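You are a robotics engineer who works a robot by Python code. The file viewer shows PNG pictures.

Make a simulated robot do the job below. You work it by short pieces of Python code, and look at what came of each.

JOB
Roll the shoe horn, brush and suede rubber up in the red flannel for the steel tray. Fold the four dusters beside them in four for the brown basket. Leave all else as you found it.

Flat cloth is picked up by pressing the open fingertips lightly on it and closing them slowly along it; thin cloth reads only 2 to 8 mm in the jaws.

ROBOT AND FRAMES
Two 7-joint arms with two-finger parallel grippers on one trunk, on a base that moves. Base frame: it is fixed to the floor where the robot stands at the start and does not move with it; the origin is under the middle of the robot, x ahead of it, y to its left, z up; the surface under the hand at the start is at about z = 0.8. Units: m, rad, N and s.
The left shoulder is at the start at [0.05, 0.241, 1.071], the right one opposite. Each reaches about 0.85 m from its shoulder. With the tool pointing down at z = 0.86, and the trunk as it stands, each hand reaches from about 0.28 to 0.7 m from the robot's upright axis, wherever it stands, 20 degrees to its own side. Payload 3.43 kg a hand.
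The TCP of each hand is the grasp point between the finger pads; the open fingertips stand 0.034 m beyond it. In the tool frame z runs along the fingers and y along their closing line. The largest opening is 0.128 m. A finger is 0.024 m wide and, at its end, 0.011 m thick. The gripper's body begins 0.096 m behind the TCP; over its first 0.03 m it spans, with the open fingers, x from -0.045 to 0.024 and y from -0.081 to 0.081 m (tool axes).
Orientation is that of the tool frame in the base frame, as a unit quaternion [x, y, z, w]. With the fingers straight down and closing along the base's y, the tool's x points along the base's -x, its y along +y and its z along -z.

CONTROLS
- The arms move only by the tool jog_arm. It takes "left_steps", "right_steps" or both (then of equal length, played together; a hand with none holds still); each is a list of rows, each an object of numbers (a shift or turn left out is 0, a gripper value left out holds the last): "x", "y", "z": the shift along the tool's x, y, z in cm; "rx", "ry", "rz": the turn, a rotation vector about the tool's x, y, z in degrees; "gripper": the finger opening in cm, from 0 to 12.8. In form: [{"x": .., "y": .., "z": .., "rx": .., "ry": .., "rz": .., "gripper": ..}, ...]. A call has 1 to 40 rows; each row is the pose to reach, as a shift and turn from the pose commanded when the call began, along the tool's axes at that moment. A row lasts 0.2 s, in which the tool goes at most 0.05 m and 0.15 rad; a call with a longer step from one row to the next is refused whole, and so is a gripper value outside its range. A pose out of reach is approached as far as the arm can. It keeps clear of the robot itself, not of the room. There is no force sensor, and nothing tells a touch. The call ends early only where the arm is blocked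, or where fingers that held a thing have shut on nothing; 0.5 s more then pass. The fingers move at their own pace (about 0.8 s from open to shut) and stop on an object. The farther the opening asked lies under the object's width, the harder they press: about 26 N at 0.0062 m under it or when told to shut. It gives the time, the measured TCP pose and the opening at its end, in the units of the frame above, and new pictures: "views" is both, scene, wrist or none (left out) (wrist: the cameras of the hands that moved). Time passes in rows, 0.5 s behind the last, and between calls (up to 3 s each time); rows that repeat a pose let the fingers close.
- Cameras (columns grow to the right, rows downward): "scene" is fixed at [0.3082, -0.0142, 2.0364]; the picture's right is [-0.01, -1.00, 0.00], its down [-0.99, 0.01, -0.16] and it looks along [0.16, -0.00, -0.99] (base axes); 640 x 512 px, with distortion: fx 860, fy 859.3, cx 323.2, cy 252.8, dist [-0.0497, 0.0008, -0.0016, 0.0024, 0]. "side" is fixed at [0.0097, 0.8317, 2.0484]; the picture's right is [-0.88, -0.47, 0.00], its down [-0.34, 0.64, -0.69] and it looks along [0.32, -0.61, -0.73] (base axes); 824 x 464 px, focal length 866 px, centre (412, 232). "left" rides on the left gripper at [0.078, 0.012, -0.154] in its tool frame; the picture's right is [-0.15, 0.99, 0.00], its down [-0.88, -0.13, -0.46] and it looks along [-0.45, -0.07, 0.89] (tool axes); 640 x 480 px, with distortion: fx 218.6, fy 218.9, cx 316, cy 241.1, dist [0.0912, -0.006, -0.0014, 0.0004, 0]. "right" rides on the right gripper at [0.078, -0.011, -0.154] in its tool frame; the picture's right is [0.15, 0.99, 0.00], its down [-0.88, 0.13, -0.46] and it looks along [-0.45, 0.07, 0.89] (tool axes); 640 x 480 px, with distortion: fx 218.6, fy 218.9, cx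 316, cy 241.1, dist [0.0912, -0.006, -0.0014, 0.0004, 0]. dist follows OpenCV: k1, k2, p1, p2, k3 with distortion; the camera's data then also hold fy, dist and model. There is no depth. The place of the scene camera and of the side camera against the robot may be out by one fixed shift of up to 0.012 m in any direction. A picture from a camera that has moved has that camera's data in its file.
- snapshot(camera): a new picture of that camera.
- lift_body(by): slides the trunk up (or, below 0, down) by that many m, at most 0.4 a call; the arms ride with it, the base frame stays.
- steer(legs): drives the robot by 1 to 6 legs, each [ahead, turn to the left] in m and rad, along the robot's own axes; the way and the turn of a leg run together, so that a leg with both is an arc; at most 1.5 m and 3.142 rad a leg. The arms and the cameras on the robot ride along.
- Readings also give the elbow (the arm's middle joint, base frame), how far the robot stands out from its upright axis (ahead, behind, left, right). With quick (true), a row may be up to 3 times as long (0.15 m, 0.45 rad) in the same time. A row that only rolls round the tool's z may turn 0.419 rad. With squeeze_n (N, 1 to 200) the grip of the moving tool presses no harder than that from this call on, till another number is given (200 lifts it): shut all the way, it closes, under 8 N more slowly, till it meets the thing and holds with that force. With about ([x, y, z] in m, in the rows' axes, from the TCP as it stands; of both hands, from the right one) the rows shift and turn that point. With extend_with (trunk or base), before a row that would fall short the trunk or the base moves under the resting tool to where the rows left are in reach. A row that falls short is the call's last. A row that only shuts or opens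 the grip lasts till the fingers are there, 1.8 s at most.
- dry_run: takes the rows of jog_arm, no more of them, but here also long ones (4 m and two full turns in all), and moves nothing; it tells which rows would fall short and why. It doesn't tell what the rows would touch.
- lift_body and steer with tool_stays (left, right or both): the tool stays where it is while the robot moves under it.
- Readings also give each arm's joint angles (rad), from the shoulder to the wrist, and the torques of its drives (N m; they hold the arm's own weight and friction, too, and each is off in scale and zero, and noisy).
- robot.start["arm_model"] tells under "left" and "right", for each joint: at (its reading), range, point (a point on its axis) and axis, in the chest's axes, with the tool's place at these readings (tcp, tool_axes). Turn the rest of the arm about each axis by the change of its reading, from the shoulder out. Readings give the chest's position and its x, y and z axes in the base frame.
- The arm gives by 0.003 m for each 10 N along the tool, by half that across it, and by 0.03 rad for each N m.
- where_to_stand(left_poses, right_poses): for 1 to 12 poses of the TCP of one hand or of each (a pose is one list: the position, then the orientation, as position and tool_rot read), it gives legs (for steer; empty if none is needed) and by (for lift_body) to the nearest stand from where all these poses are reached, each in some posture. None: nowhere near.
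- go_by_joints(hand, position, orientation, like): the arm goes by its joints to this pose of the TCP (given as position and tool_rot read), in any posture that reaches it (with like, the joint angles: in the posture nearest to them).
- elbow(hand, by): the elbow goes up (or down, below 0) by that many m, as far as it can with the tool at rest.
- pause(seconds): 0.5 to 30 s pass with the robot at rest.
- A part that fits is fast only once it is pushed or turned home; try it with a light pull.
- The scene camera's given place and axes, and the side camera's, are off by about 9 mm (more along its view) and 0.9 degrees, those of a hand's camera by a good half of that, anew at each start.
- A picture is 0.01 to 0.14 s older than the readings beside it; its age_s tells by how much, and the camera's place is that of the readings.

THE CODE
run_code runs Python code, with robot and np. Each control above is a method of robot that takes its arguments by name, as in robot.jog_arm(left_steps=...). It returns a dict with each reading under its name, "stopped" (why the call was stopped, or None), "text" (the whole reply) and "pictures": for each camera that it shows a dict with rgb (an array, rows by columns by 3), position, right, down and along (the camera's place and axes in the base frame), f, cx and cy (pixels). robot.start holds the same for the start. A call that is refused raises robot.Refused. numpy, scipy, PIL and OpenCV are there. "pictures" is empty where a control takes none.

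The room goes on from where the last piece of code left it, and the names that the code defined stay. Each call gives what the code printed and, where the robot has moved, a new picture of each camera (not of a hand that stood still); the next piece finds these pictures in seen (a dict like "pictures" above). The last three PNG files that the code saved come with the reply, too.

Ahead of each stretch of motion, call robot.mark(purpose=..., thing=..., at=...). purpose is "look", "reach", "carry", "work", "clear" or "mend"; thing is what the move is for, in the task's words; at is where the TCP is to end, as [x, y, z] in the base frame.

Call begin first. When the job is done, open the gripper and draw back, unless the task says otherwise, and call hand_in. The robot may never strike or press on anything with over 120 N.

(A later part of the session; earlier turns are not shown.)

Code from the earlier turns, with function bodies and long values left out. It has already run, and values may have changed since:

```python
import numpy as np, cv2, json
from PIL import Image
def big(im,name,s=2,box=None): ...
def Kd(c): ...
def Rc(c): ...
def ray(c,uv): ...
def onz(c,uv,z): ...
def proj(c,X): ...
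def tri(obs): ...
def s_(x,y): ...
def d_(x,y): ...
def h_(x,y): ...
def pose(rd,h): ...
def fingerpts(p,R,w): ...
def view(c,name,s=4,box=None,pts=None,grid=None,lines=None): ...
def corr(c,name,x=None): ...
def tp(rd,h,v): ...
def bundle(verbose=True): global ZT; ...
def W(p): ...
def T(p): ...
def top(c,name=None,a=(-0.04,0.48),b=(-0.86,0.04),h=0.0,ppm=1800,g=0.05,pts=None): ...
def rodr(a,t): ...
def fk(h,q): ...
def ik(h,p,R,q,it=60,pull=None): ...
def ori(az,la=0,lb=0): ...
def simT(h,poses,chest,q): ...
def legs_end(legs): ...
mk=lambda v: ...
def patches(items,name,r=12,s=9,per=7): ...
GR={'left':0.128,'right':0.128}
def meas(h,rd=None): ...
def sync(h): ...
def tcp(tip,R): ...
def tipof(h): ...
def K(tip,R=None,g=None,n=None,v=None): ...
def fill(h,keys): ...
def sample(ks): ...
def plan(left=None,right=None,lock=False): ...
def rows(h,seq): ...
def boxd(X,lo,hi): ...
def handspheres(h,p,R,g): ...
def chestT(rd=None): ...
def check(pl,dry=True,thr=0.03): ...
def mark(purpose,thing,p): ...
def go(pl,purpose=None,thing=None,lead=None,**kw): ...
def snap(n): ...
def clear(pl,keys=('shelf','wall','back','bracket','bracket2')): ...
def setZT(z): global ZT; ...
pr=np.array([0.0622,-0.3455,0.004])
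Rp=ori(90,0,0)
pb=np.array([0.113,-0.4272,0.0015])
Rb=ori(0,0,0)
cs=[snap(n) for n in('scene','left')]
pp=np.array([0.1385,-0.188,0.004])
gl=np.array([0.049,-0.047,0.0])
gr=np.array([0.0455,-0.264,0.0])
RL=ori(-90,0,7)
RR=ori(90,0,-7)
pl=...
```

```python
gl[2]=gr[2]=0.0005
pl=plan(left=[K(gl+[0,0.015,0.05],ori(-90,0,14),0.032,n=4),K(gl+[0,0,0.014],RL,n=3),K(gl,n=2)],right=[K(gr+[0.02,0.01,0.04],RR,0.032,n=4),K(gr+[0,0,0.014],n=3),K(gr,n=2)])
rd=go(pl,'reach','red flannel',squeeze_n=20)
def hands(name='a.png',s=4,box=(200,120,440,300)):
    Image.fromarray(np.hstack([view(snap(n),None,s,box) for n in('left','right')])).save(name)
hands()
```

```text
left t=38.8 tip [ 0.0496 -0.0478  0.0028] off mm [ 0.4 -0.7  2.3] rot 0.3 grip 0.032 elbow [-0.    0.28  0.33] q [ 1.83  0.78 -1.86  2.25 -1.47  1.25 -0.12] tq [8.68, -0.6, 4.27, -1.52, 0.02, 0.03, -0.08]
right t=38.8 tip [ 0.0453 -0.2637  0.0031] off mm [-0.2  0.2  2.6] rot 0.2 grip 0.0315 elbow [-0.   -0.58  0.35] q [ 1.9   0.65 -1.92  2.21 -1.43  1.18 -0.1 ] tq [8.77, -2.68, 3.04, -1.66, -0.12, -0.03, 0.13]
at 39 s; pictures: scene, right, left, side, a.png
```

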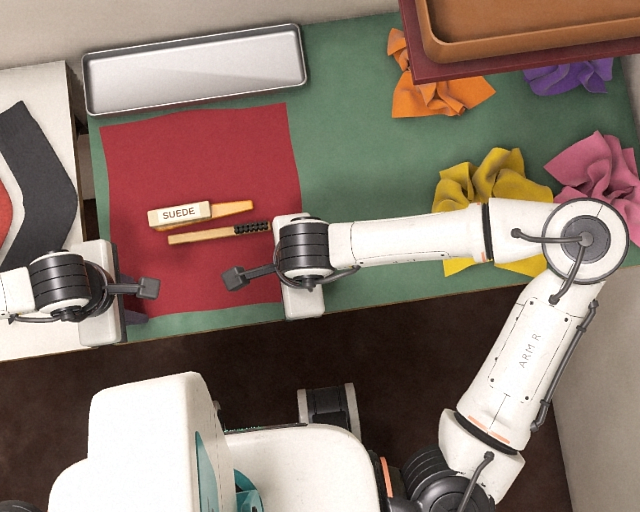

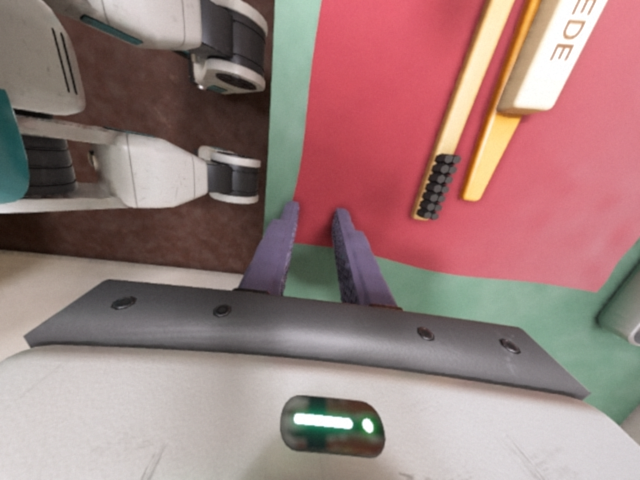

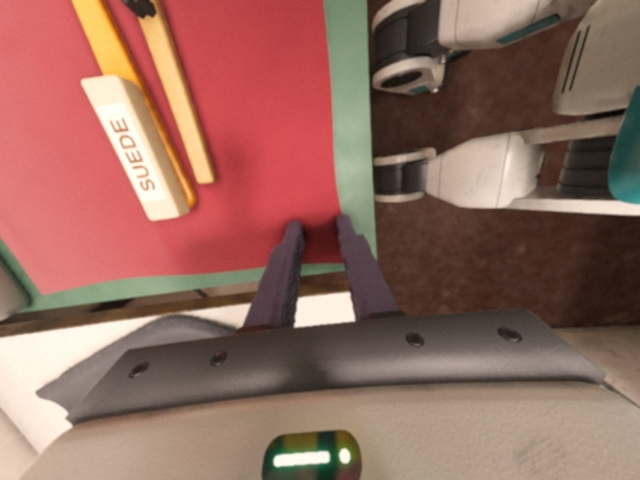

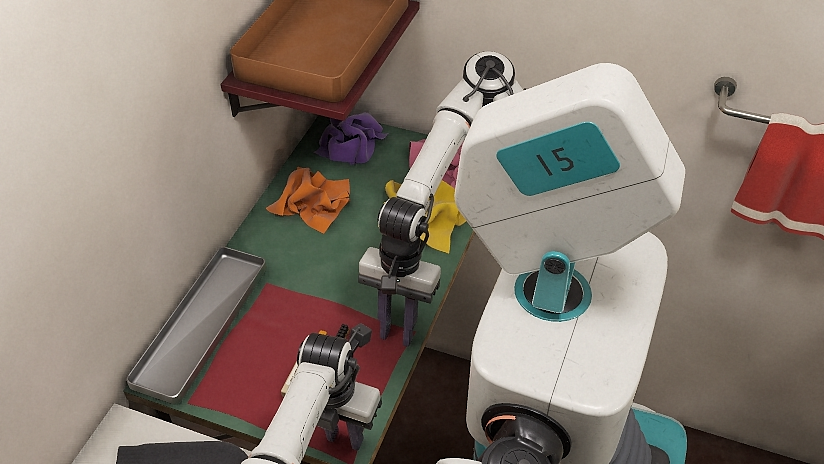

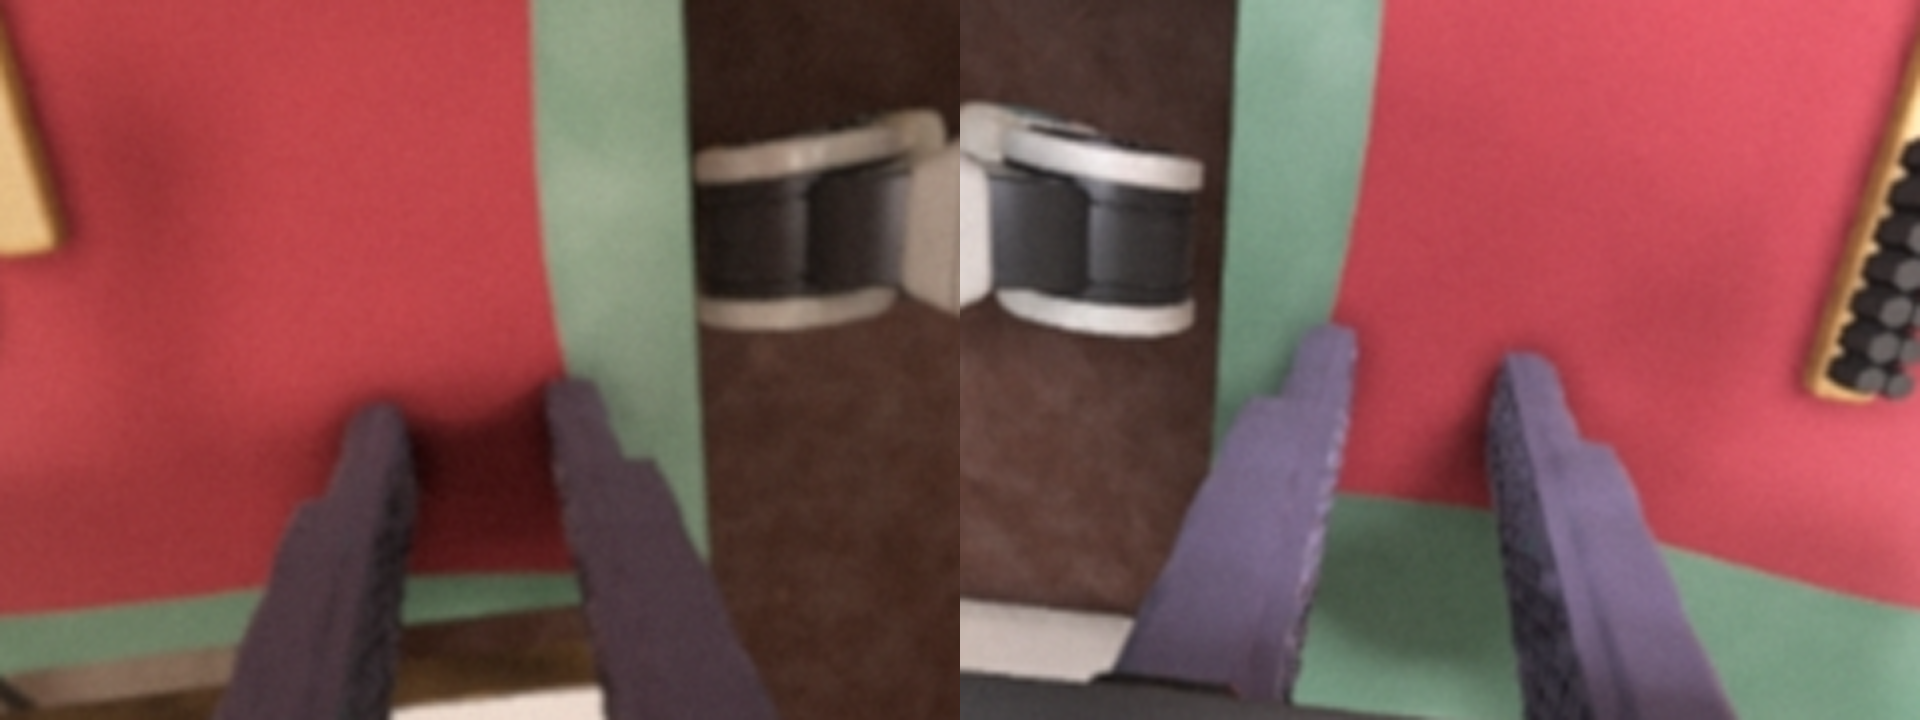

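```python
d=np.array([0.013,0,0.0006])
pl=plan(left=[K(gl+d,None,0.0,n=6),K(gl+d,n=2)],right=[K(gr+d,None,0.0,n=6),K(gr+d,n=2)])
rd=go(pl,'reach','red flannel')
hands()
```

```text
left t=40.8 tip [ 0.0621 -0.0478  0.0028] off mm [ 0.2 -0.7  1.7] rot 0.4 grip 0.0016 elbow [-0.    0.27  0.33] q [ 1.84  0.77 -1.87  2.2  -1.45  1.25 -0.17] tq [8.91, -0.23, 4.48, -2.03, -0.32, 0.21, -0.1]
right t=40.8 tip [ 0.0582 -0.2632  0.0031] off mm [-0.4  0.9  2.1] rot 0.2 grip 0.0018 elbow [ 0.   -0.58  0.35] q [ 1.89  0.64 -1.92  2.16 -1.42  1.19 -0.14] tq [9.29, -1.37, 3.2, -1.96, -0.36, 0.45, 0.16]
at 41 s; pictures: scene, right, left, side, a.png
```

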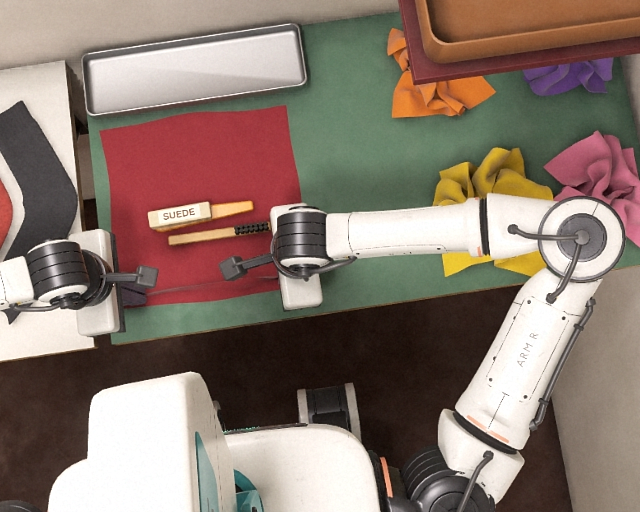

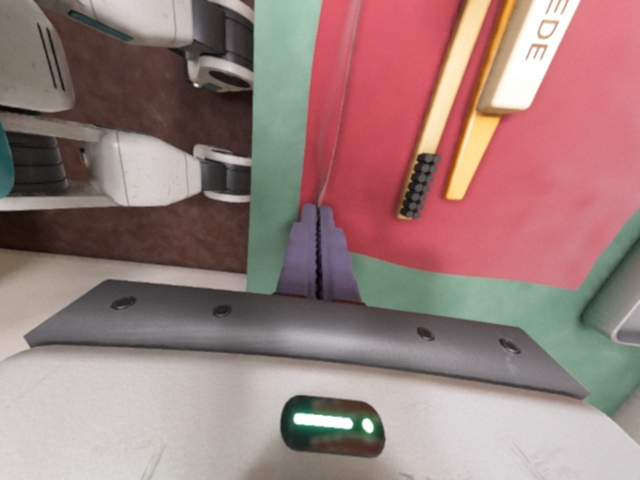

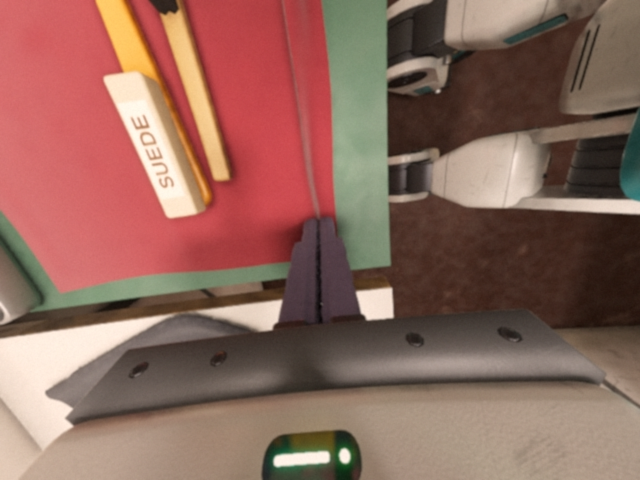

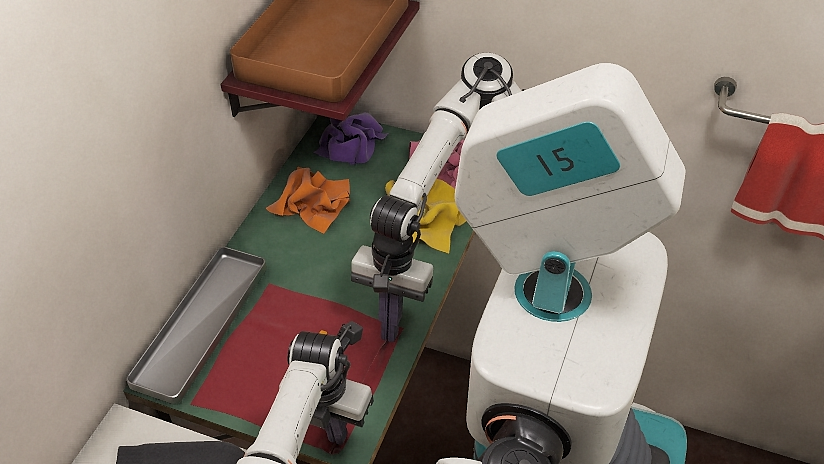

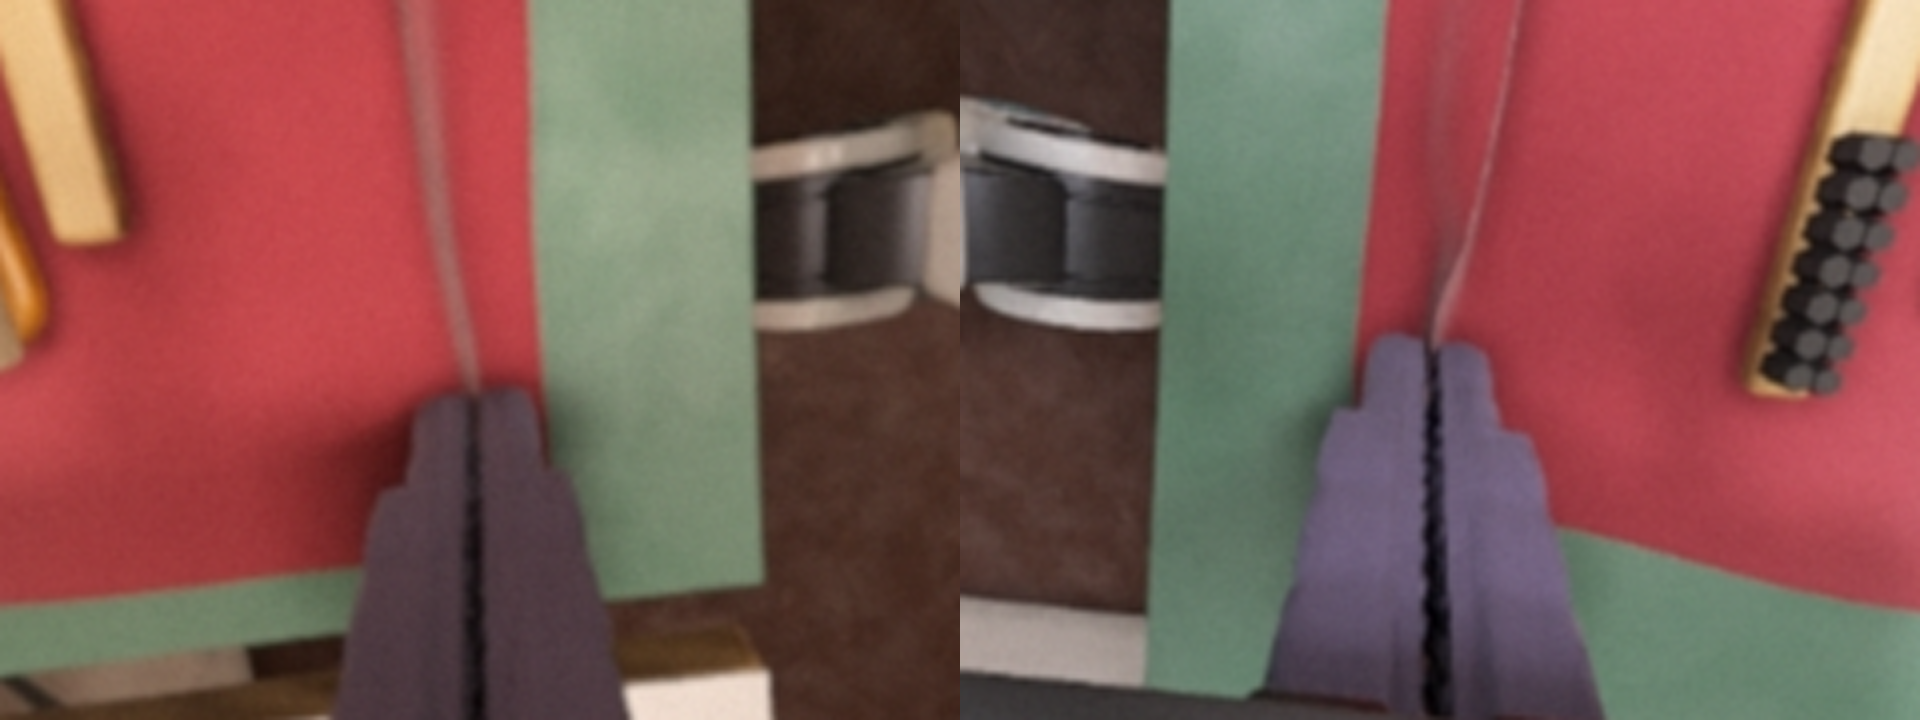

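```python
def both(seq,bl,br,lean,da=0.0):
    L=[K((a+da/2,bl,h),ori(-90,la,lean),g,n) for a,h,la,g,n in seq]; R=[K((a-da/2,br,h),ori(90,la,-lean),g,n) for a,h,la,g,n in seq]
    return plan(left=L,right=R,lock=True)
pl=both([(0.072,0.03,0,0,2),(0.11,0.06,4,0,3),(0.158,0.06,9,0,3),(0.19,0.043,12,0,2),(0.204,0.024,13,0,2)],-0.0475,-0.2635,7,0.002)
check(pl,thr=0.06)
```

```text
left 12 rows; ikerr 0.000 lim 0.33 (4, 0) q [ 1.74  0.46 -1.8   1.3  -1.13  1.53 -0.75] near: {'table': (0.057, 0, 'hand23'), 'white': (0.055, 0, 'hand23')}
right 12 rows; ikerr 0.000 lim 0.37 (4, 0) q [ 1.76  0.36 -1.84  1.23 -1.09  1.51 -0.76] near: {'table': (0.057, 0, 'hand23'), 'shelf': (0.029, 10, 'arm'), 'bkF': (0.053, 11, 'arm'), 'bkL': (0.053, 11, 'arm')}
hands apart 0.050 at row 2
every row is in reach
at 41 s; pictures: scene, side
```

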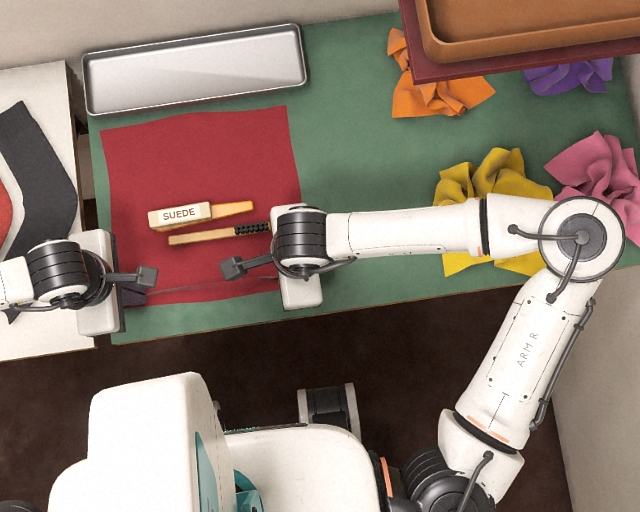

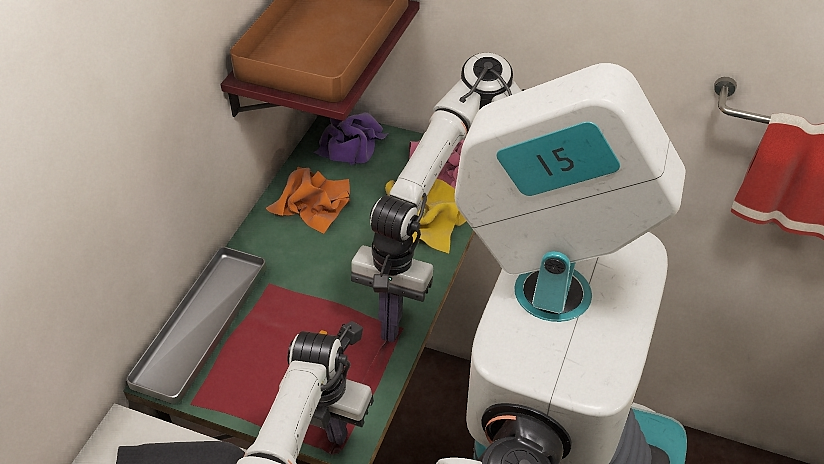

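```python
rd=go(pl,'work','red flannel')
def full(name='a.png',s=1.6):
    Image.fromarray(np.hstack([view(snap(n),None,s*1.5,(100,0,540,320)) for n in('left','right')])).save(name)
full()
view(snap('side'),'b.png',5,(180,270,430,464));
```

```text
left t=44.0 tip [ 0.2051 -0.0481  0.0239] off mm [ 0.1 -0.6 -0.1] rot 0.1 grip 0.0016 elbow [0.05 0.19 0.31] q [ 1.73  0.46 -1.79  1.3  -1.15  1.53 -0.74] tq [14.99, -0.28, 6.15, -1.79, 0.17, 0.16, -0.03]
right t=44.0 tip [ 0.2025 -0.2635  0.0241] off mm [-0.5  0.1  0.1] rot 0.3 grip 0.0018 elbow [ 0.05 -0.5   0.32] q [ 1.75  0.36 -1.83  1.24 -1.1   1.51 -0.75] tq [14.45, -1.22, 4.77, -2.28, 0.15, 0.3, 0.07]
at 44 s; pictures: scene, right, left, side, b.png
```

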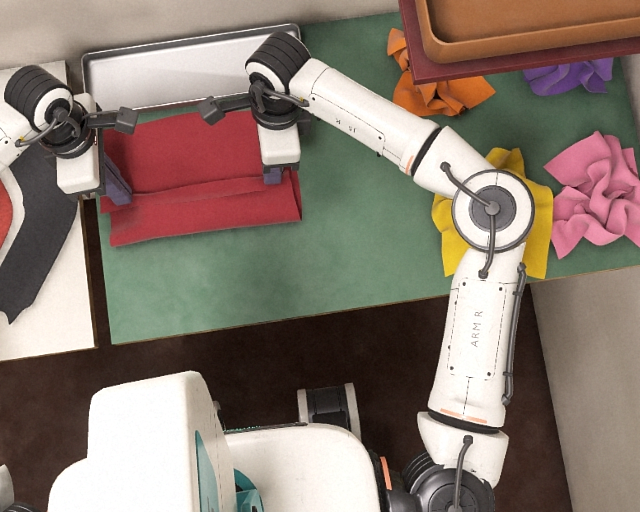

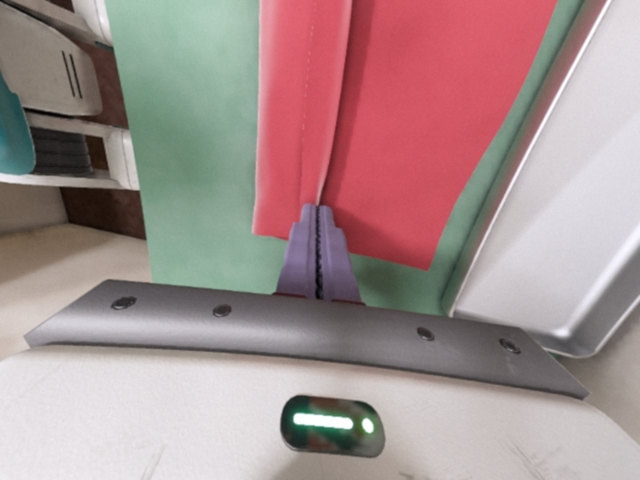

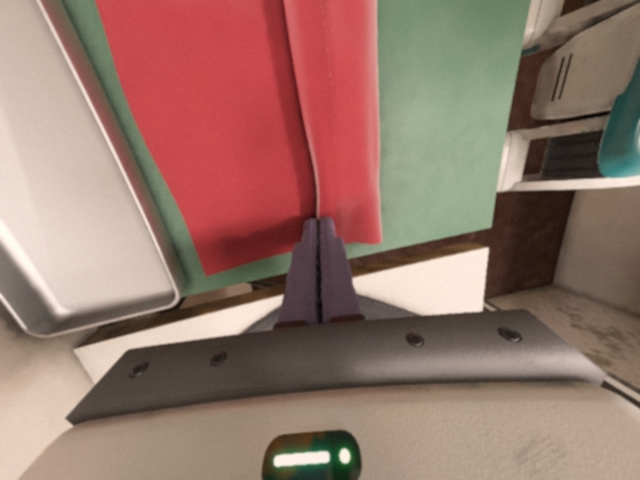

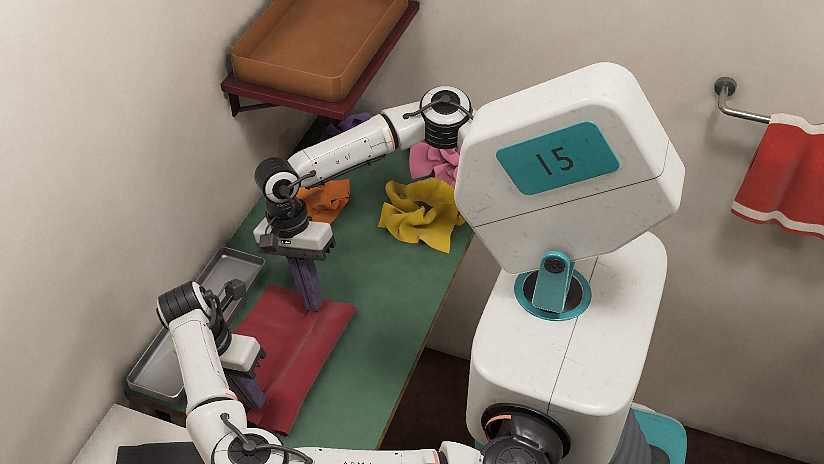

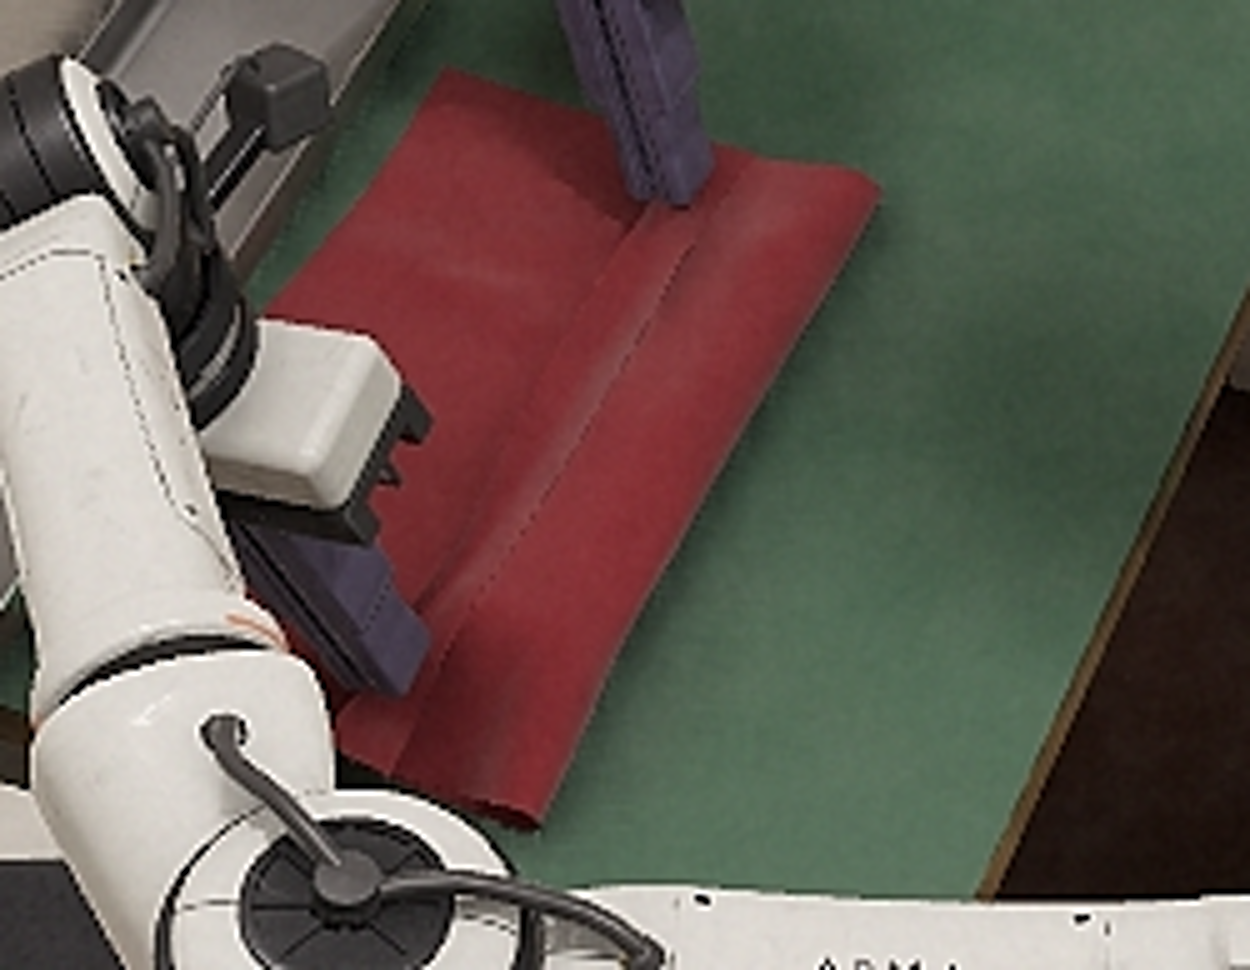

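```python
pl=both([(0.205,0.014,13,0,2),(0.213,0.014,13,0.014,2),(0.232,0.022,8,0.03,2),(0.228,0.06,-2,0.05,3)],-0.0475,-0.2635,7,0.002)
check(pl,dry=False)
rd=go(pl,'clear','red flannel')
view(snap('side'),'b.png',5,(180,270,430,464));
top(snap('scene'),'a.png',(0.08,0.34),(-0.34,0.02),0.015,4000,0.02);
```

```text
left 9 rows; ikerr 0.000 lim 0.48 (6, 3) q [ 1.84  0.56 -1.79  1.53 -1.3   1.39 -0.62] near: {}
right 9 rows; ikerr 0.000 lim 0.50 (6, 3) q [ 1.87  0.45 -1.83  1.47 -1.25  1.35 -0.63] near: {'shelf': (0.028, 5, 'arm')}
hands apart 0.050 at row 1
left t=46.2 tip [ 0.2299 -0.0483  0.0605] off mm [ 0.8 -0.8  0.5] rot 0.1 grip 0.0497 elbow [0.03 0.22 0.34] q [ 1.86  0.56 -1.8   1.53 -1.28  1.38 -0.62] tq [14.13, -0.77, 7.02, -2.52, 0.23, -0.03, -0.08]
right t=46.2 tip [ 0.2272 -0.2635  0.0603] off mm [ 0.1 -0.   0.3] rot 0.2 grip 0.0499 elbow [ 0.03 -0.53  0.35] q [ 1.88  0.45 -1.85  1.48 -1.23  1.34 -0.63] tq [13.61, -1.54, 5.55, -2.9, -0.02, 0.02, 0.1]
at 46 s; pictures: scene, right, left, side, b.png, a.png
```

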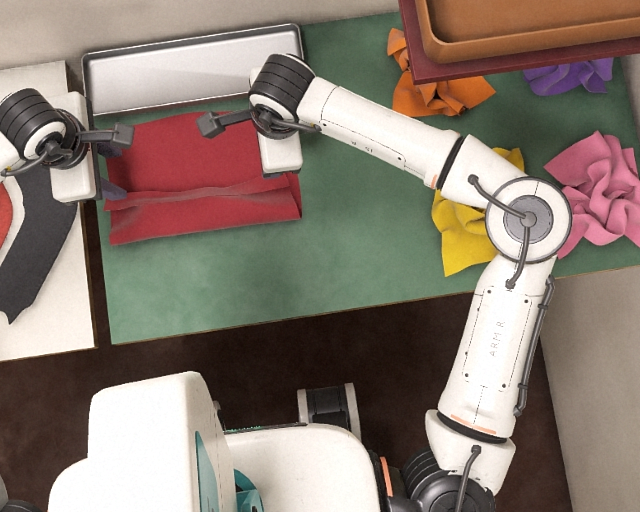

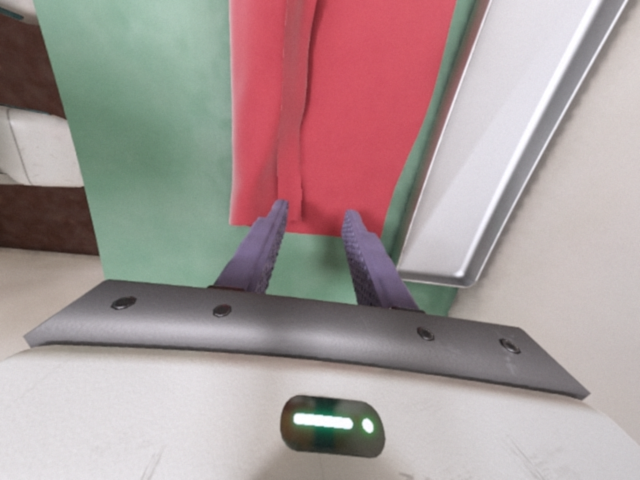

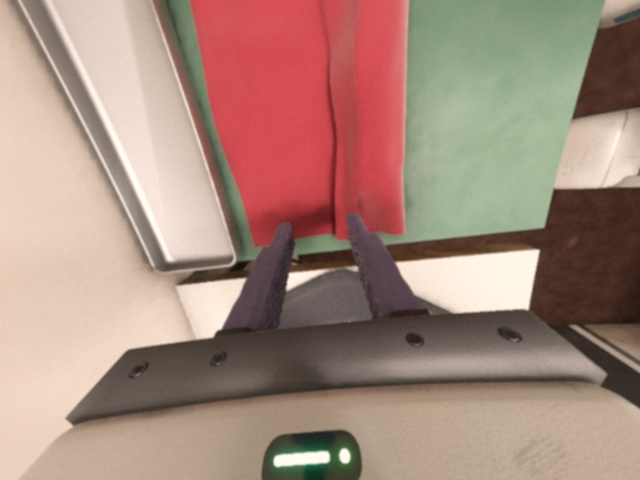

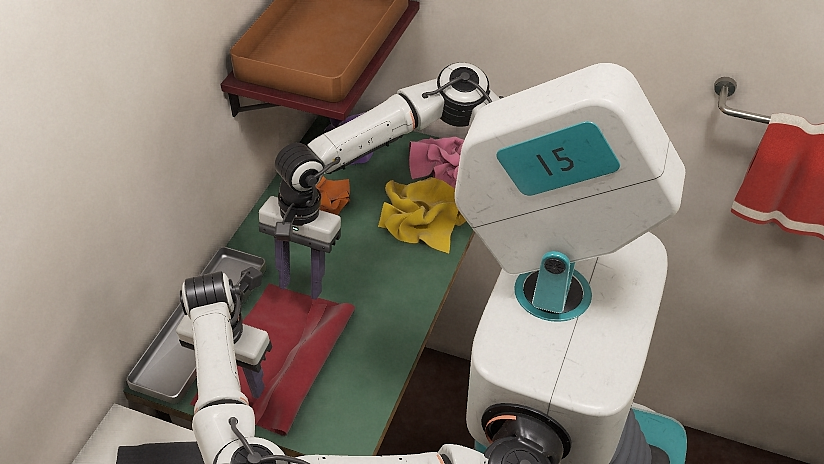

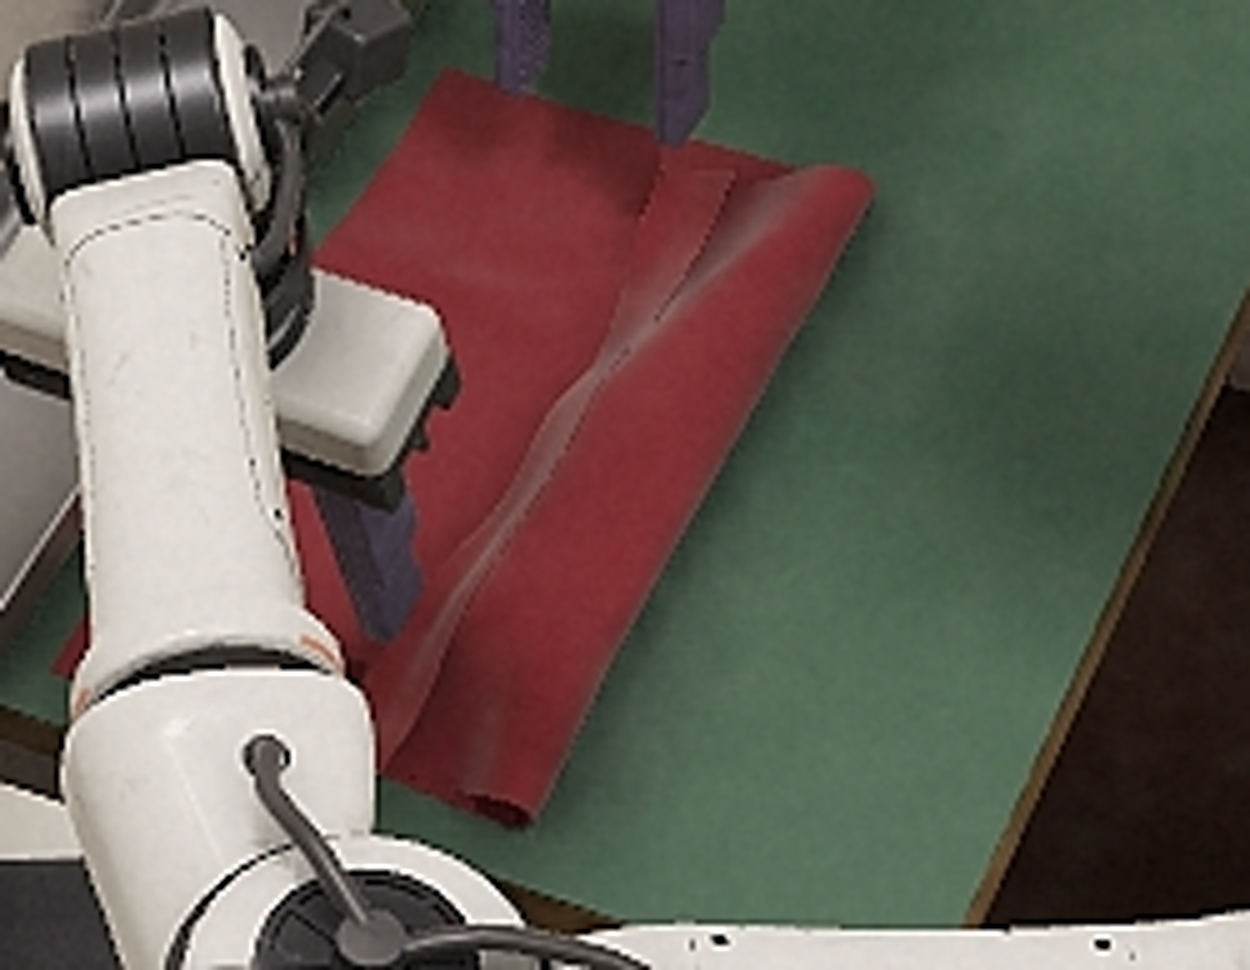

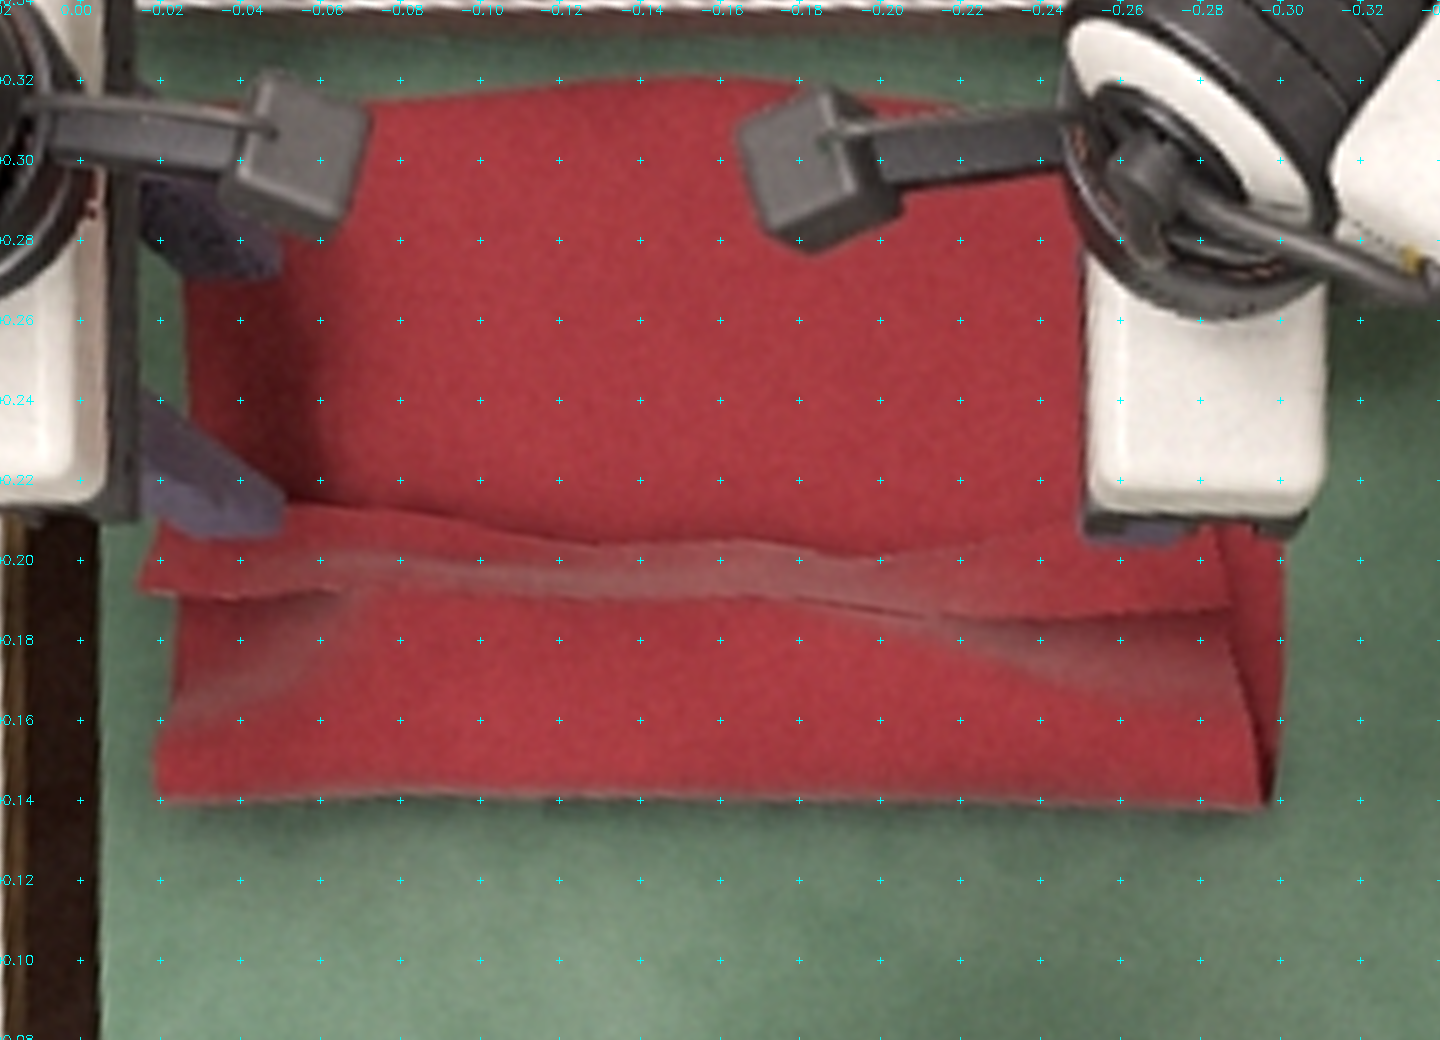

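```python
BL,BR,LEAN=-0.122,-0.213,25
pl=both([(0.178,0.055,0,0.076,None),(0.172,0.025,0,0.076,2),(0.172,0.0085,0,0.076,2)],BL,BR,LEAN)
check(pl)
rd=go(pl,'reach','red flannel',squeeze_n=8)
full()
```

```text
left 7 rows; ikerr 0.000 lim 0.71 (6, 0) q [ 1.68  0.67 -1.76  1.77 -1.29  1.04 -0.54] near: {}
right 7 rows; ikerr 0.000 lim 0.74 (6, 0) q [ 1.72  0.63 -1.82  1.74 -1.24  1.02 -0.59] near: {}
hands apart 0.029 at row 1
every row is in reach
left t=47.9 tip [ 0.1723 -0.1226  0.0077] off mm [ 0.4 -0.5 -0.8] rot 0.2 grip 0.0757 elbow [0.02 0.25 0.29] q [ 1.66  0.67 -1.74  1.77 -1.31  1.06 -0.54] tq [12.84, -0.41, 7.05, -0.95, 0.2, -0.46, 0.0]
right t=47.9 tip [ 0.1721 -0.2127  0.0086] off mm [0.1 0.4 0.2] rot 0.2 grip 0.0759 elbow [ 0.01 -0.58  0.3 ] q [ 1.7   0.63 -1.8   1.74 -1.25  1.03 -0.58] tq [12.47, -2.18, 5.79, -1.88, 0.09, -0.28, 0.07]
at 48 s; pictures: scene, right, left, side
```

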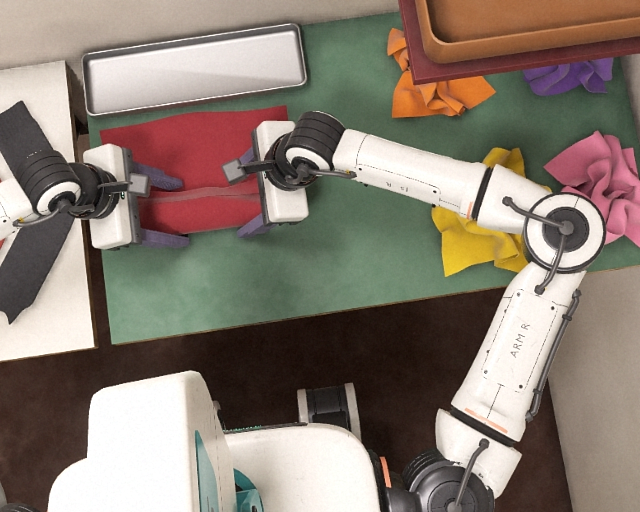

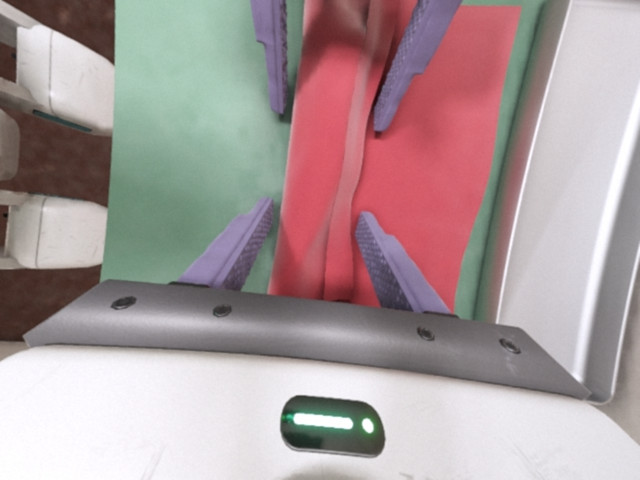

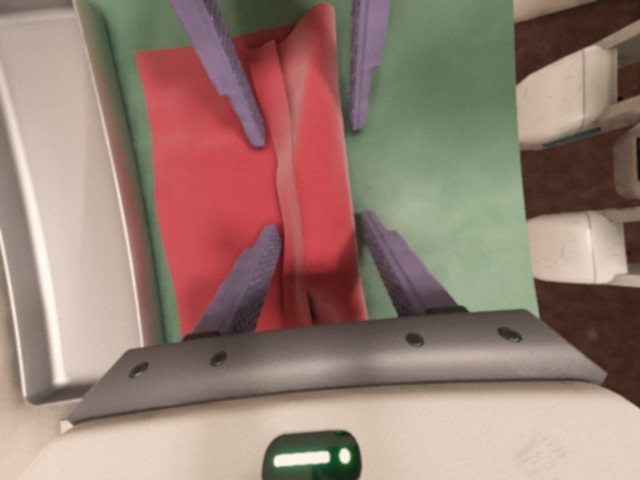

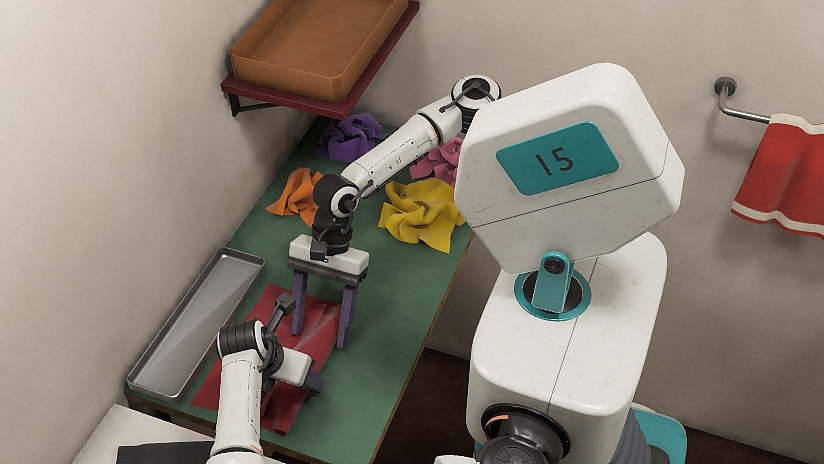

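```python
pl=both([(0.167,0.0085,0,0.036,4),(0.167,0.0085,0,0.02,2)],BL,BR,LEAN)
rd=go(pl,'reach','red flannel',squeeze_n=5)
def full(name='a.png',s=2.3):
    Image.fromarray(np.hstack([view(snap(n),None,s,(150,0,490,330)) for n in('left','right')])).save(name)
full('d.png')
```

```text
left t=53.4 tip [ 0.1673 -0.1222  0.0088] off mm [ 0.3 -0.1  0.3] rot 0.3 grip 0.0412 elbow [0.02 0.25 0.29] q [ 1.68  0.68 -1.76  1.79 -1.3   1.04 -0.53] tq [11.72, -0.86, 6.8, -1.09, 0.41, -0.21, -0.12]
right t=53.4 tip [ 0.1673 -0.2127  0.0081] off mm [ 0.3  0.4 -0.4] rot 0.2 grip 0.0265 elbow [ 0.01 -0.58  0.3 ] q [ 1.72  0.63 -1.82  1.76 -1.25  1.02 -0.58] tq [11.42, -1.35, 4.74, -1.56, 0.05, -0.06, 0.12]
at 54 s; pictures: scene, right, left, side, d.png
```

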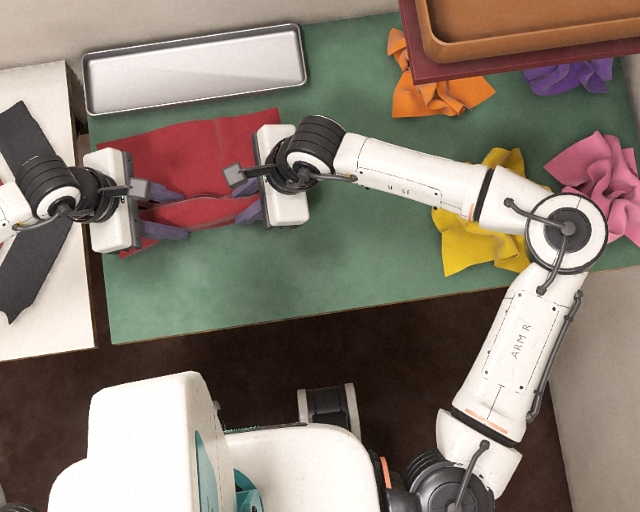

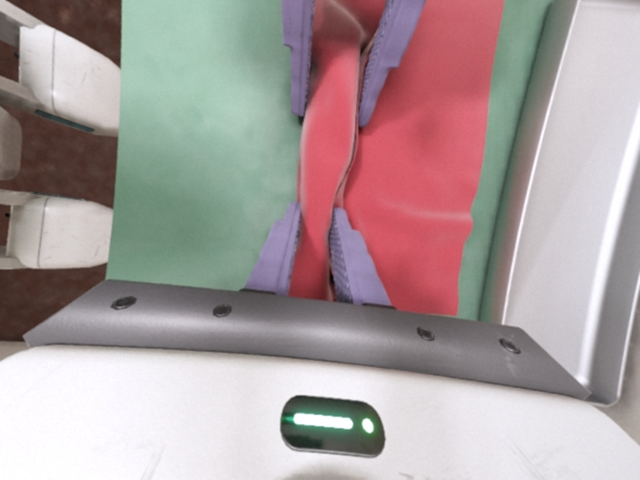

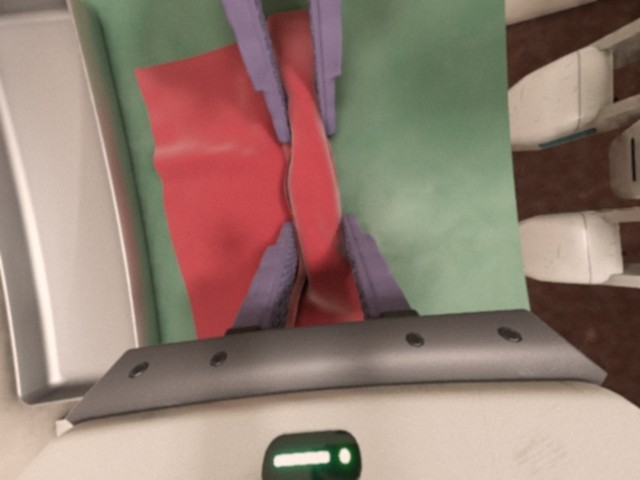

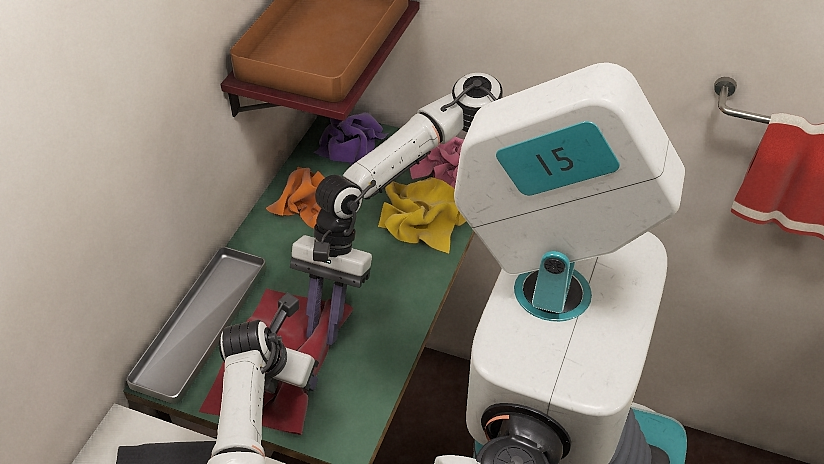

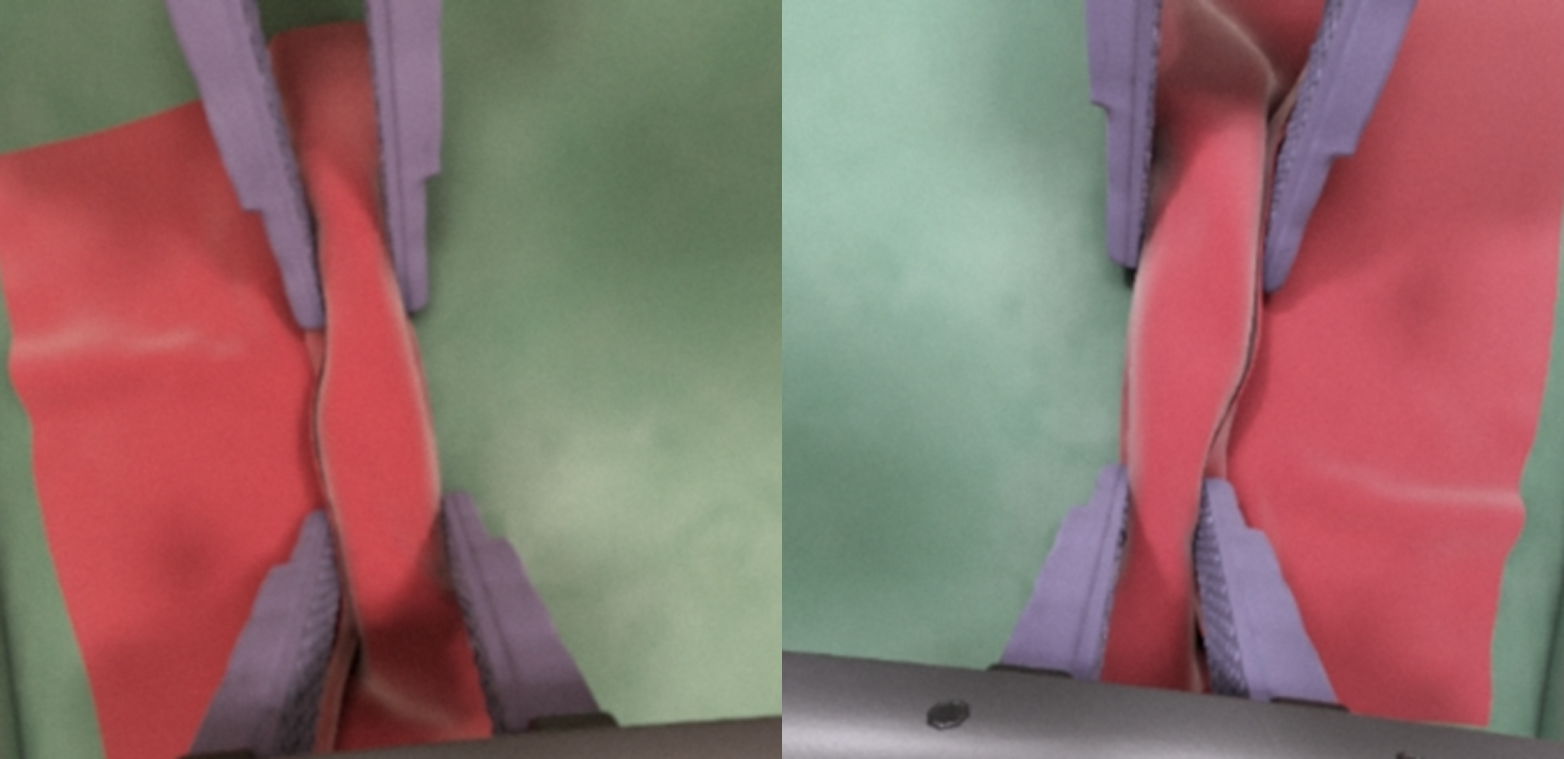

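```python
GR['left']=GR['right']=0.02
def hgt(th,w=0.041,c=0.0035): t=np.radians(abs(th)); return c+(w/2+0.011)*np.sin(t)+0.012*np.sin(np.radians(LEAN))*np.cos(t)
pl=both([(a,hgt(t)+e,t,0.02,2) for a,t,e in[(0.162,14,0.003),(0.147,28,0.004),(0.128,42,0.003),(0.112,55,0.001)]],BL,BR,LEAN)
check(pl,thr=0.05)
```

```text
left 8 rows; ikerr 0.000 lim 0.20 (6, 7) q [ 1.46  0.32 -1.71  0.93 -0.62  1.81 -0.69] near: {'table': (0.034, 7, 'hand27'), 'white': (0.037, 7, 'hand1')}
right 8 rows; ikerr 0.000 lim 0.17 (6, 7) q [ 1.48  0.26 -1.76  0.86 -0.59  1.84 -0.74] near: {'table': (0.034, 7, 'hand23'), 'shelf': (0.034, 2, 'arm')}
hands apart 0.055 at row 1
every row is in reach
at 57 s; pictures: scene, side
```

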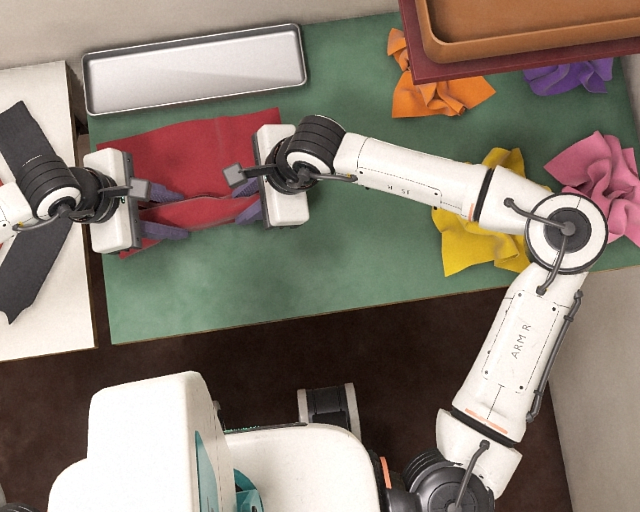

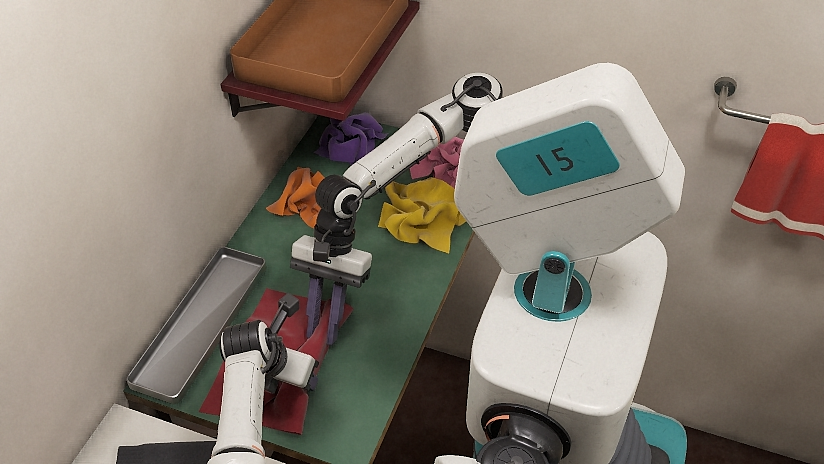

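```python
pl=both([(a,hgt(t)+e,t,0.02,2) for a,t,e in[(0.162,15,0.003),(0.147,30,0.004),(0.127,45,0.003),(0.108,60,0.001)]],BL,BR,LEAN)
rd=go(pl,'work','red flannel')
full('d.png')
view(snap('side'),'b.png',5,(200,270,450,464));
```

```text
left t=58.7 tip [ 0.1083 -0.1224  0.0342] off mm [ 0.4 -0.5 -0.1] rot 0.3 grip 0.037 elbow [0.06 0.14 0.22] q [ 1.41  0.27 -1.67  0.82 -0.61  1.9  -0.67] tq [16.36, 0.21, 5.25, -0.21, 1.24, 0.59, -0.08]
right t=58.7 tip [ 0.1077 -0.2132  0.0346] off mm [-0.1 -0.1  0.1] rot 0.6 grip 0.026 elbow [ 0.06 -0.46  0.22] q [ 1.42  0.2  -1.72  0.74 -0.58  1.94 -0.73] tq [14.49, -1.81, 2.96, -1.6, 0.16, 0.18, 0.2]
at 59 s; pictures: scene, right, left, side, d.png, b.png
```

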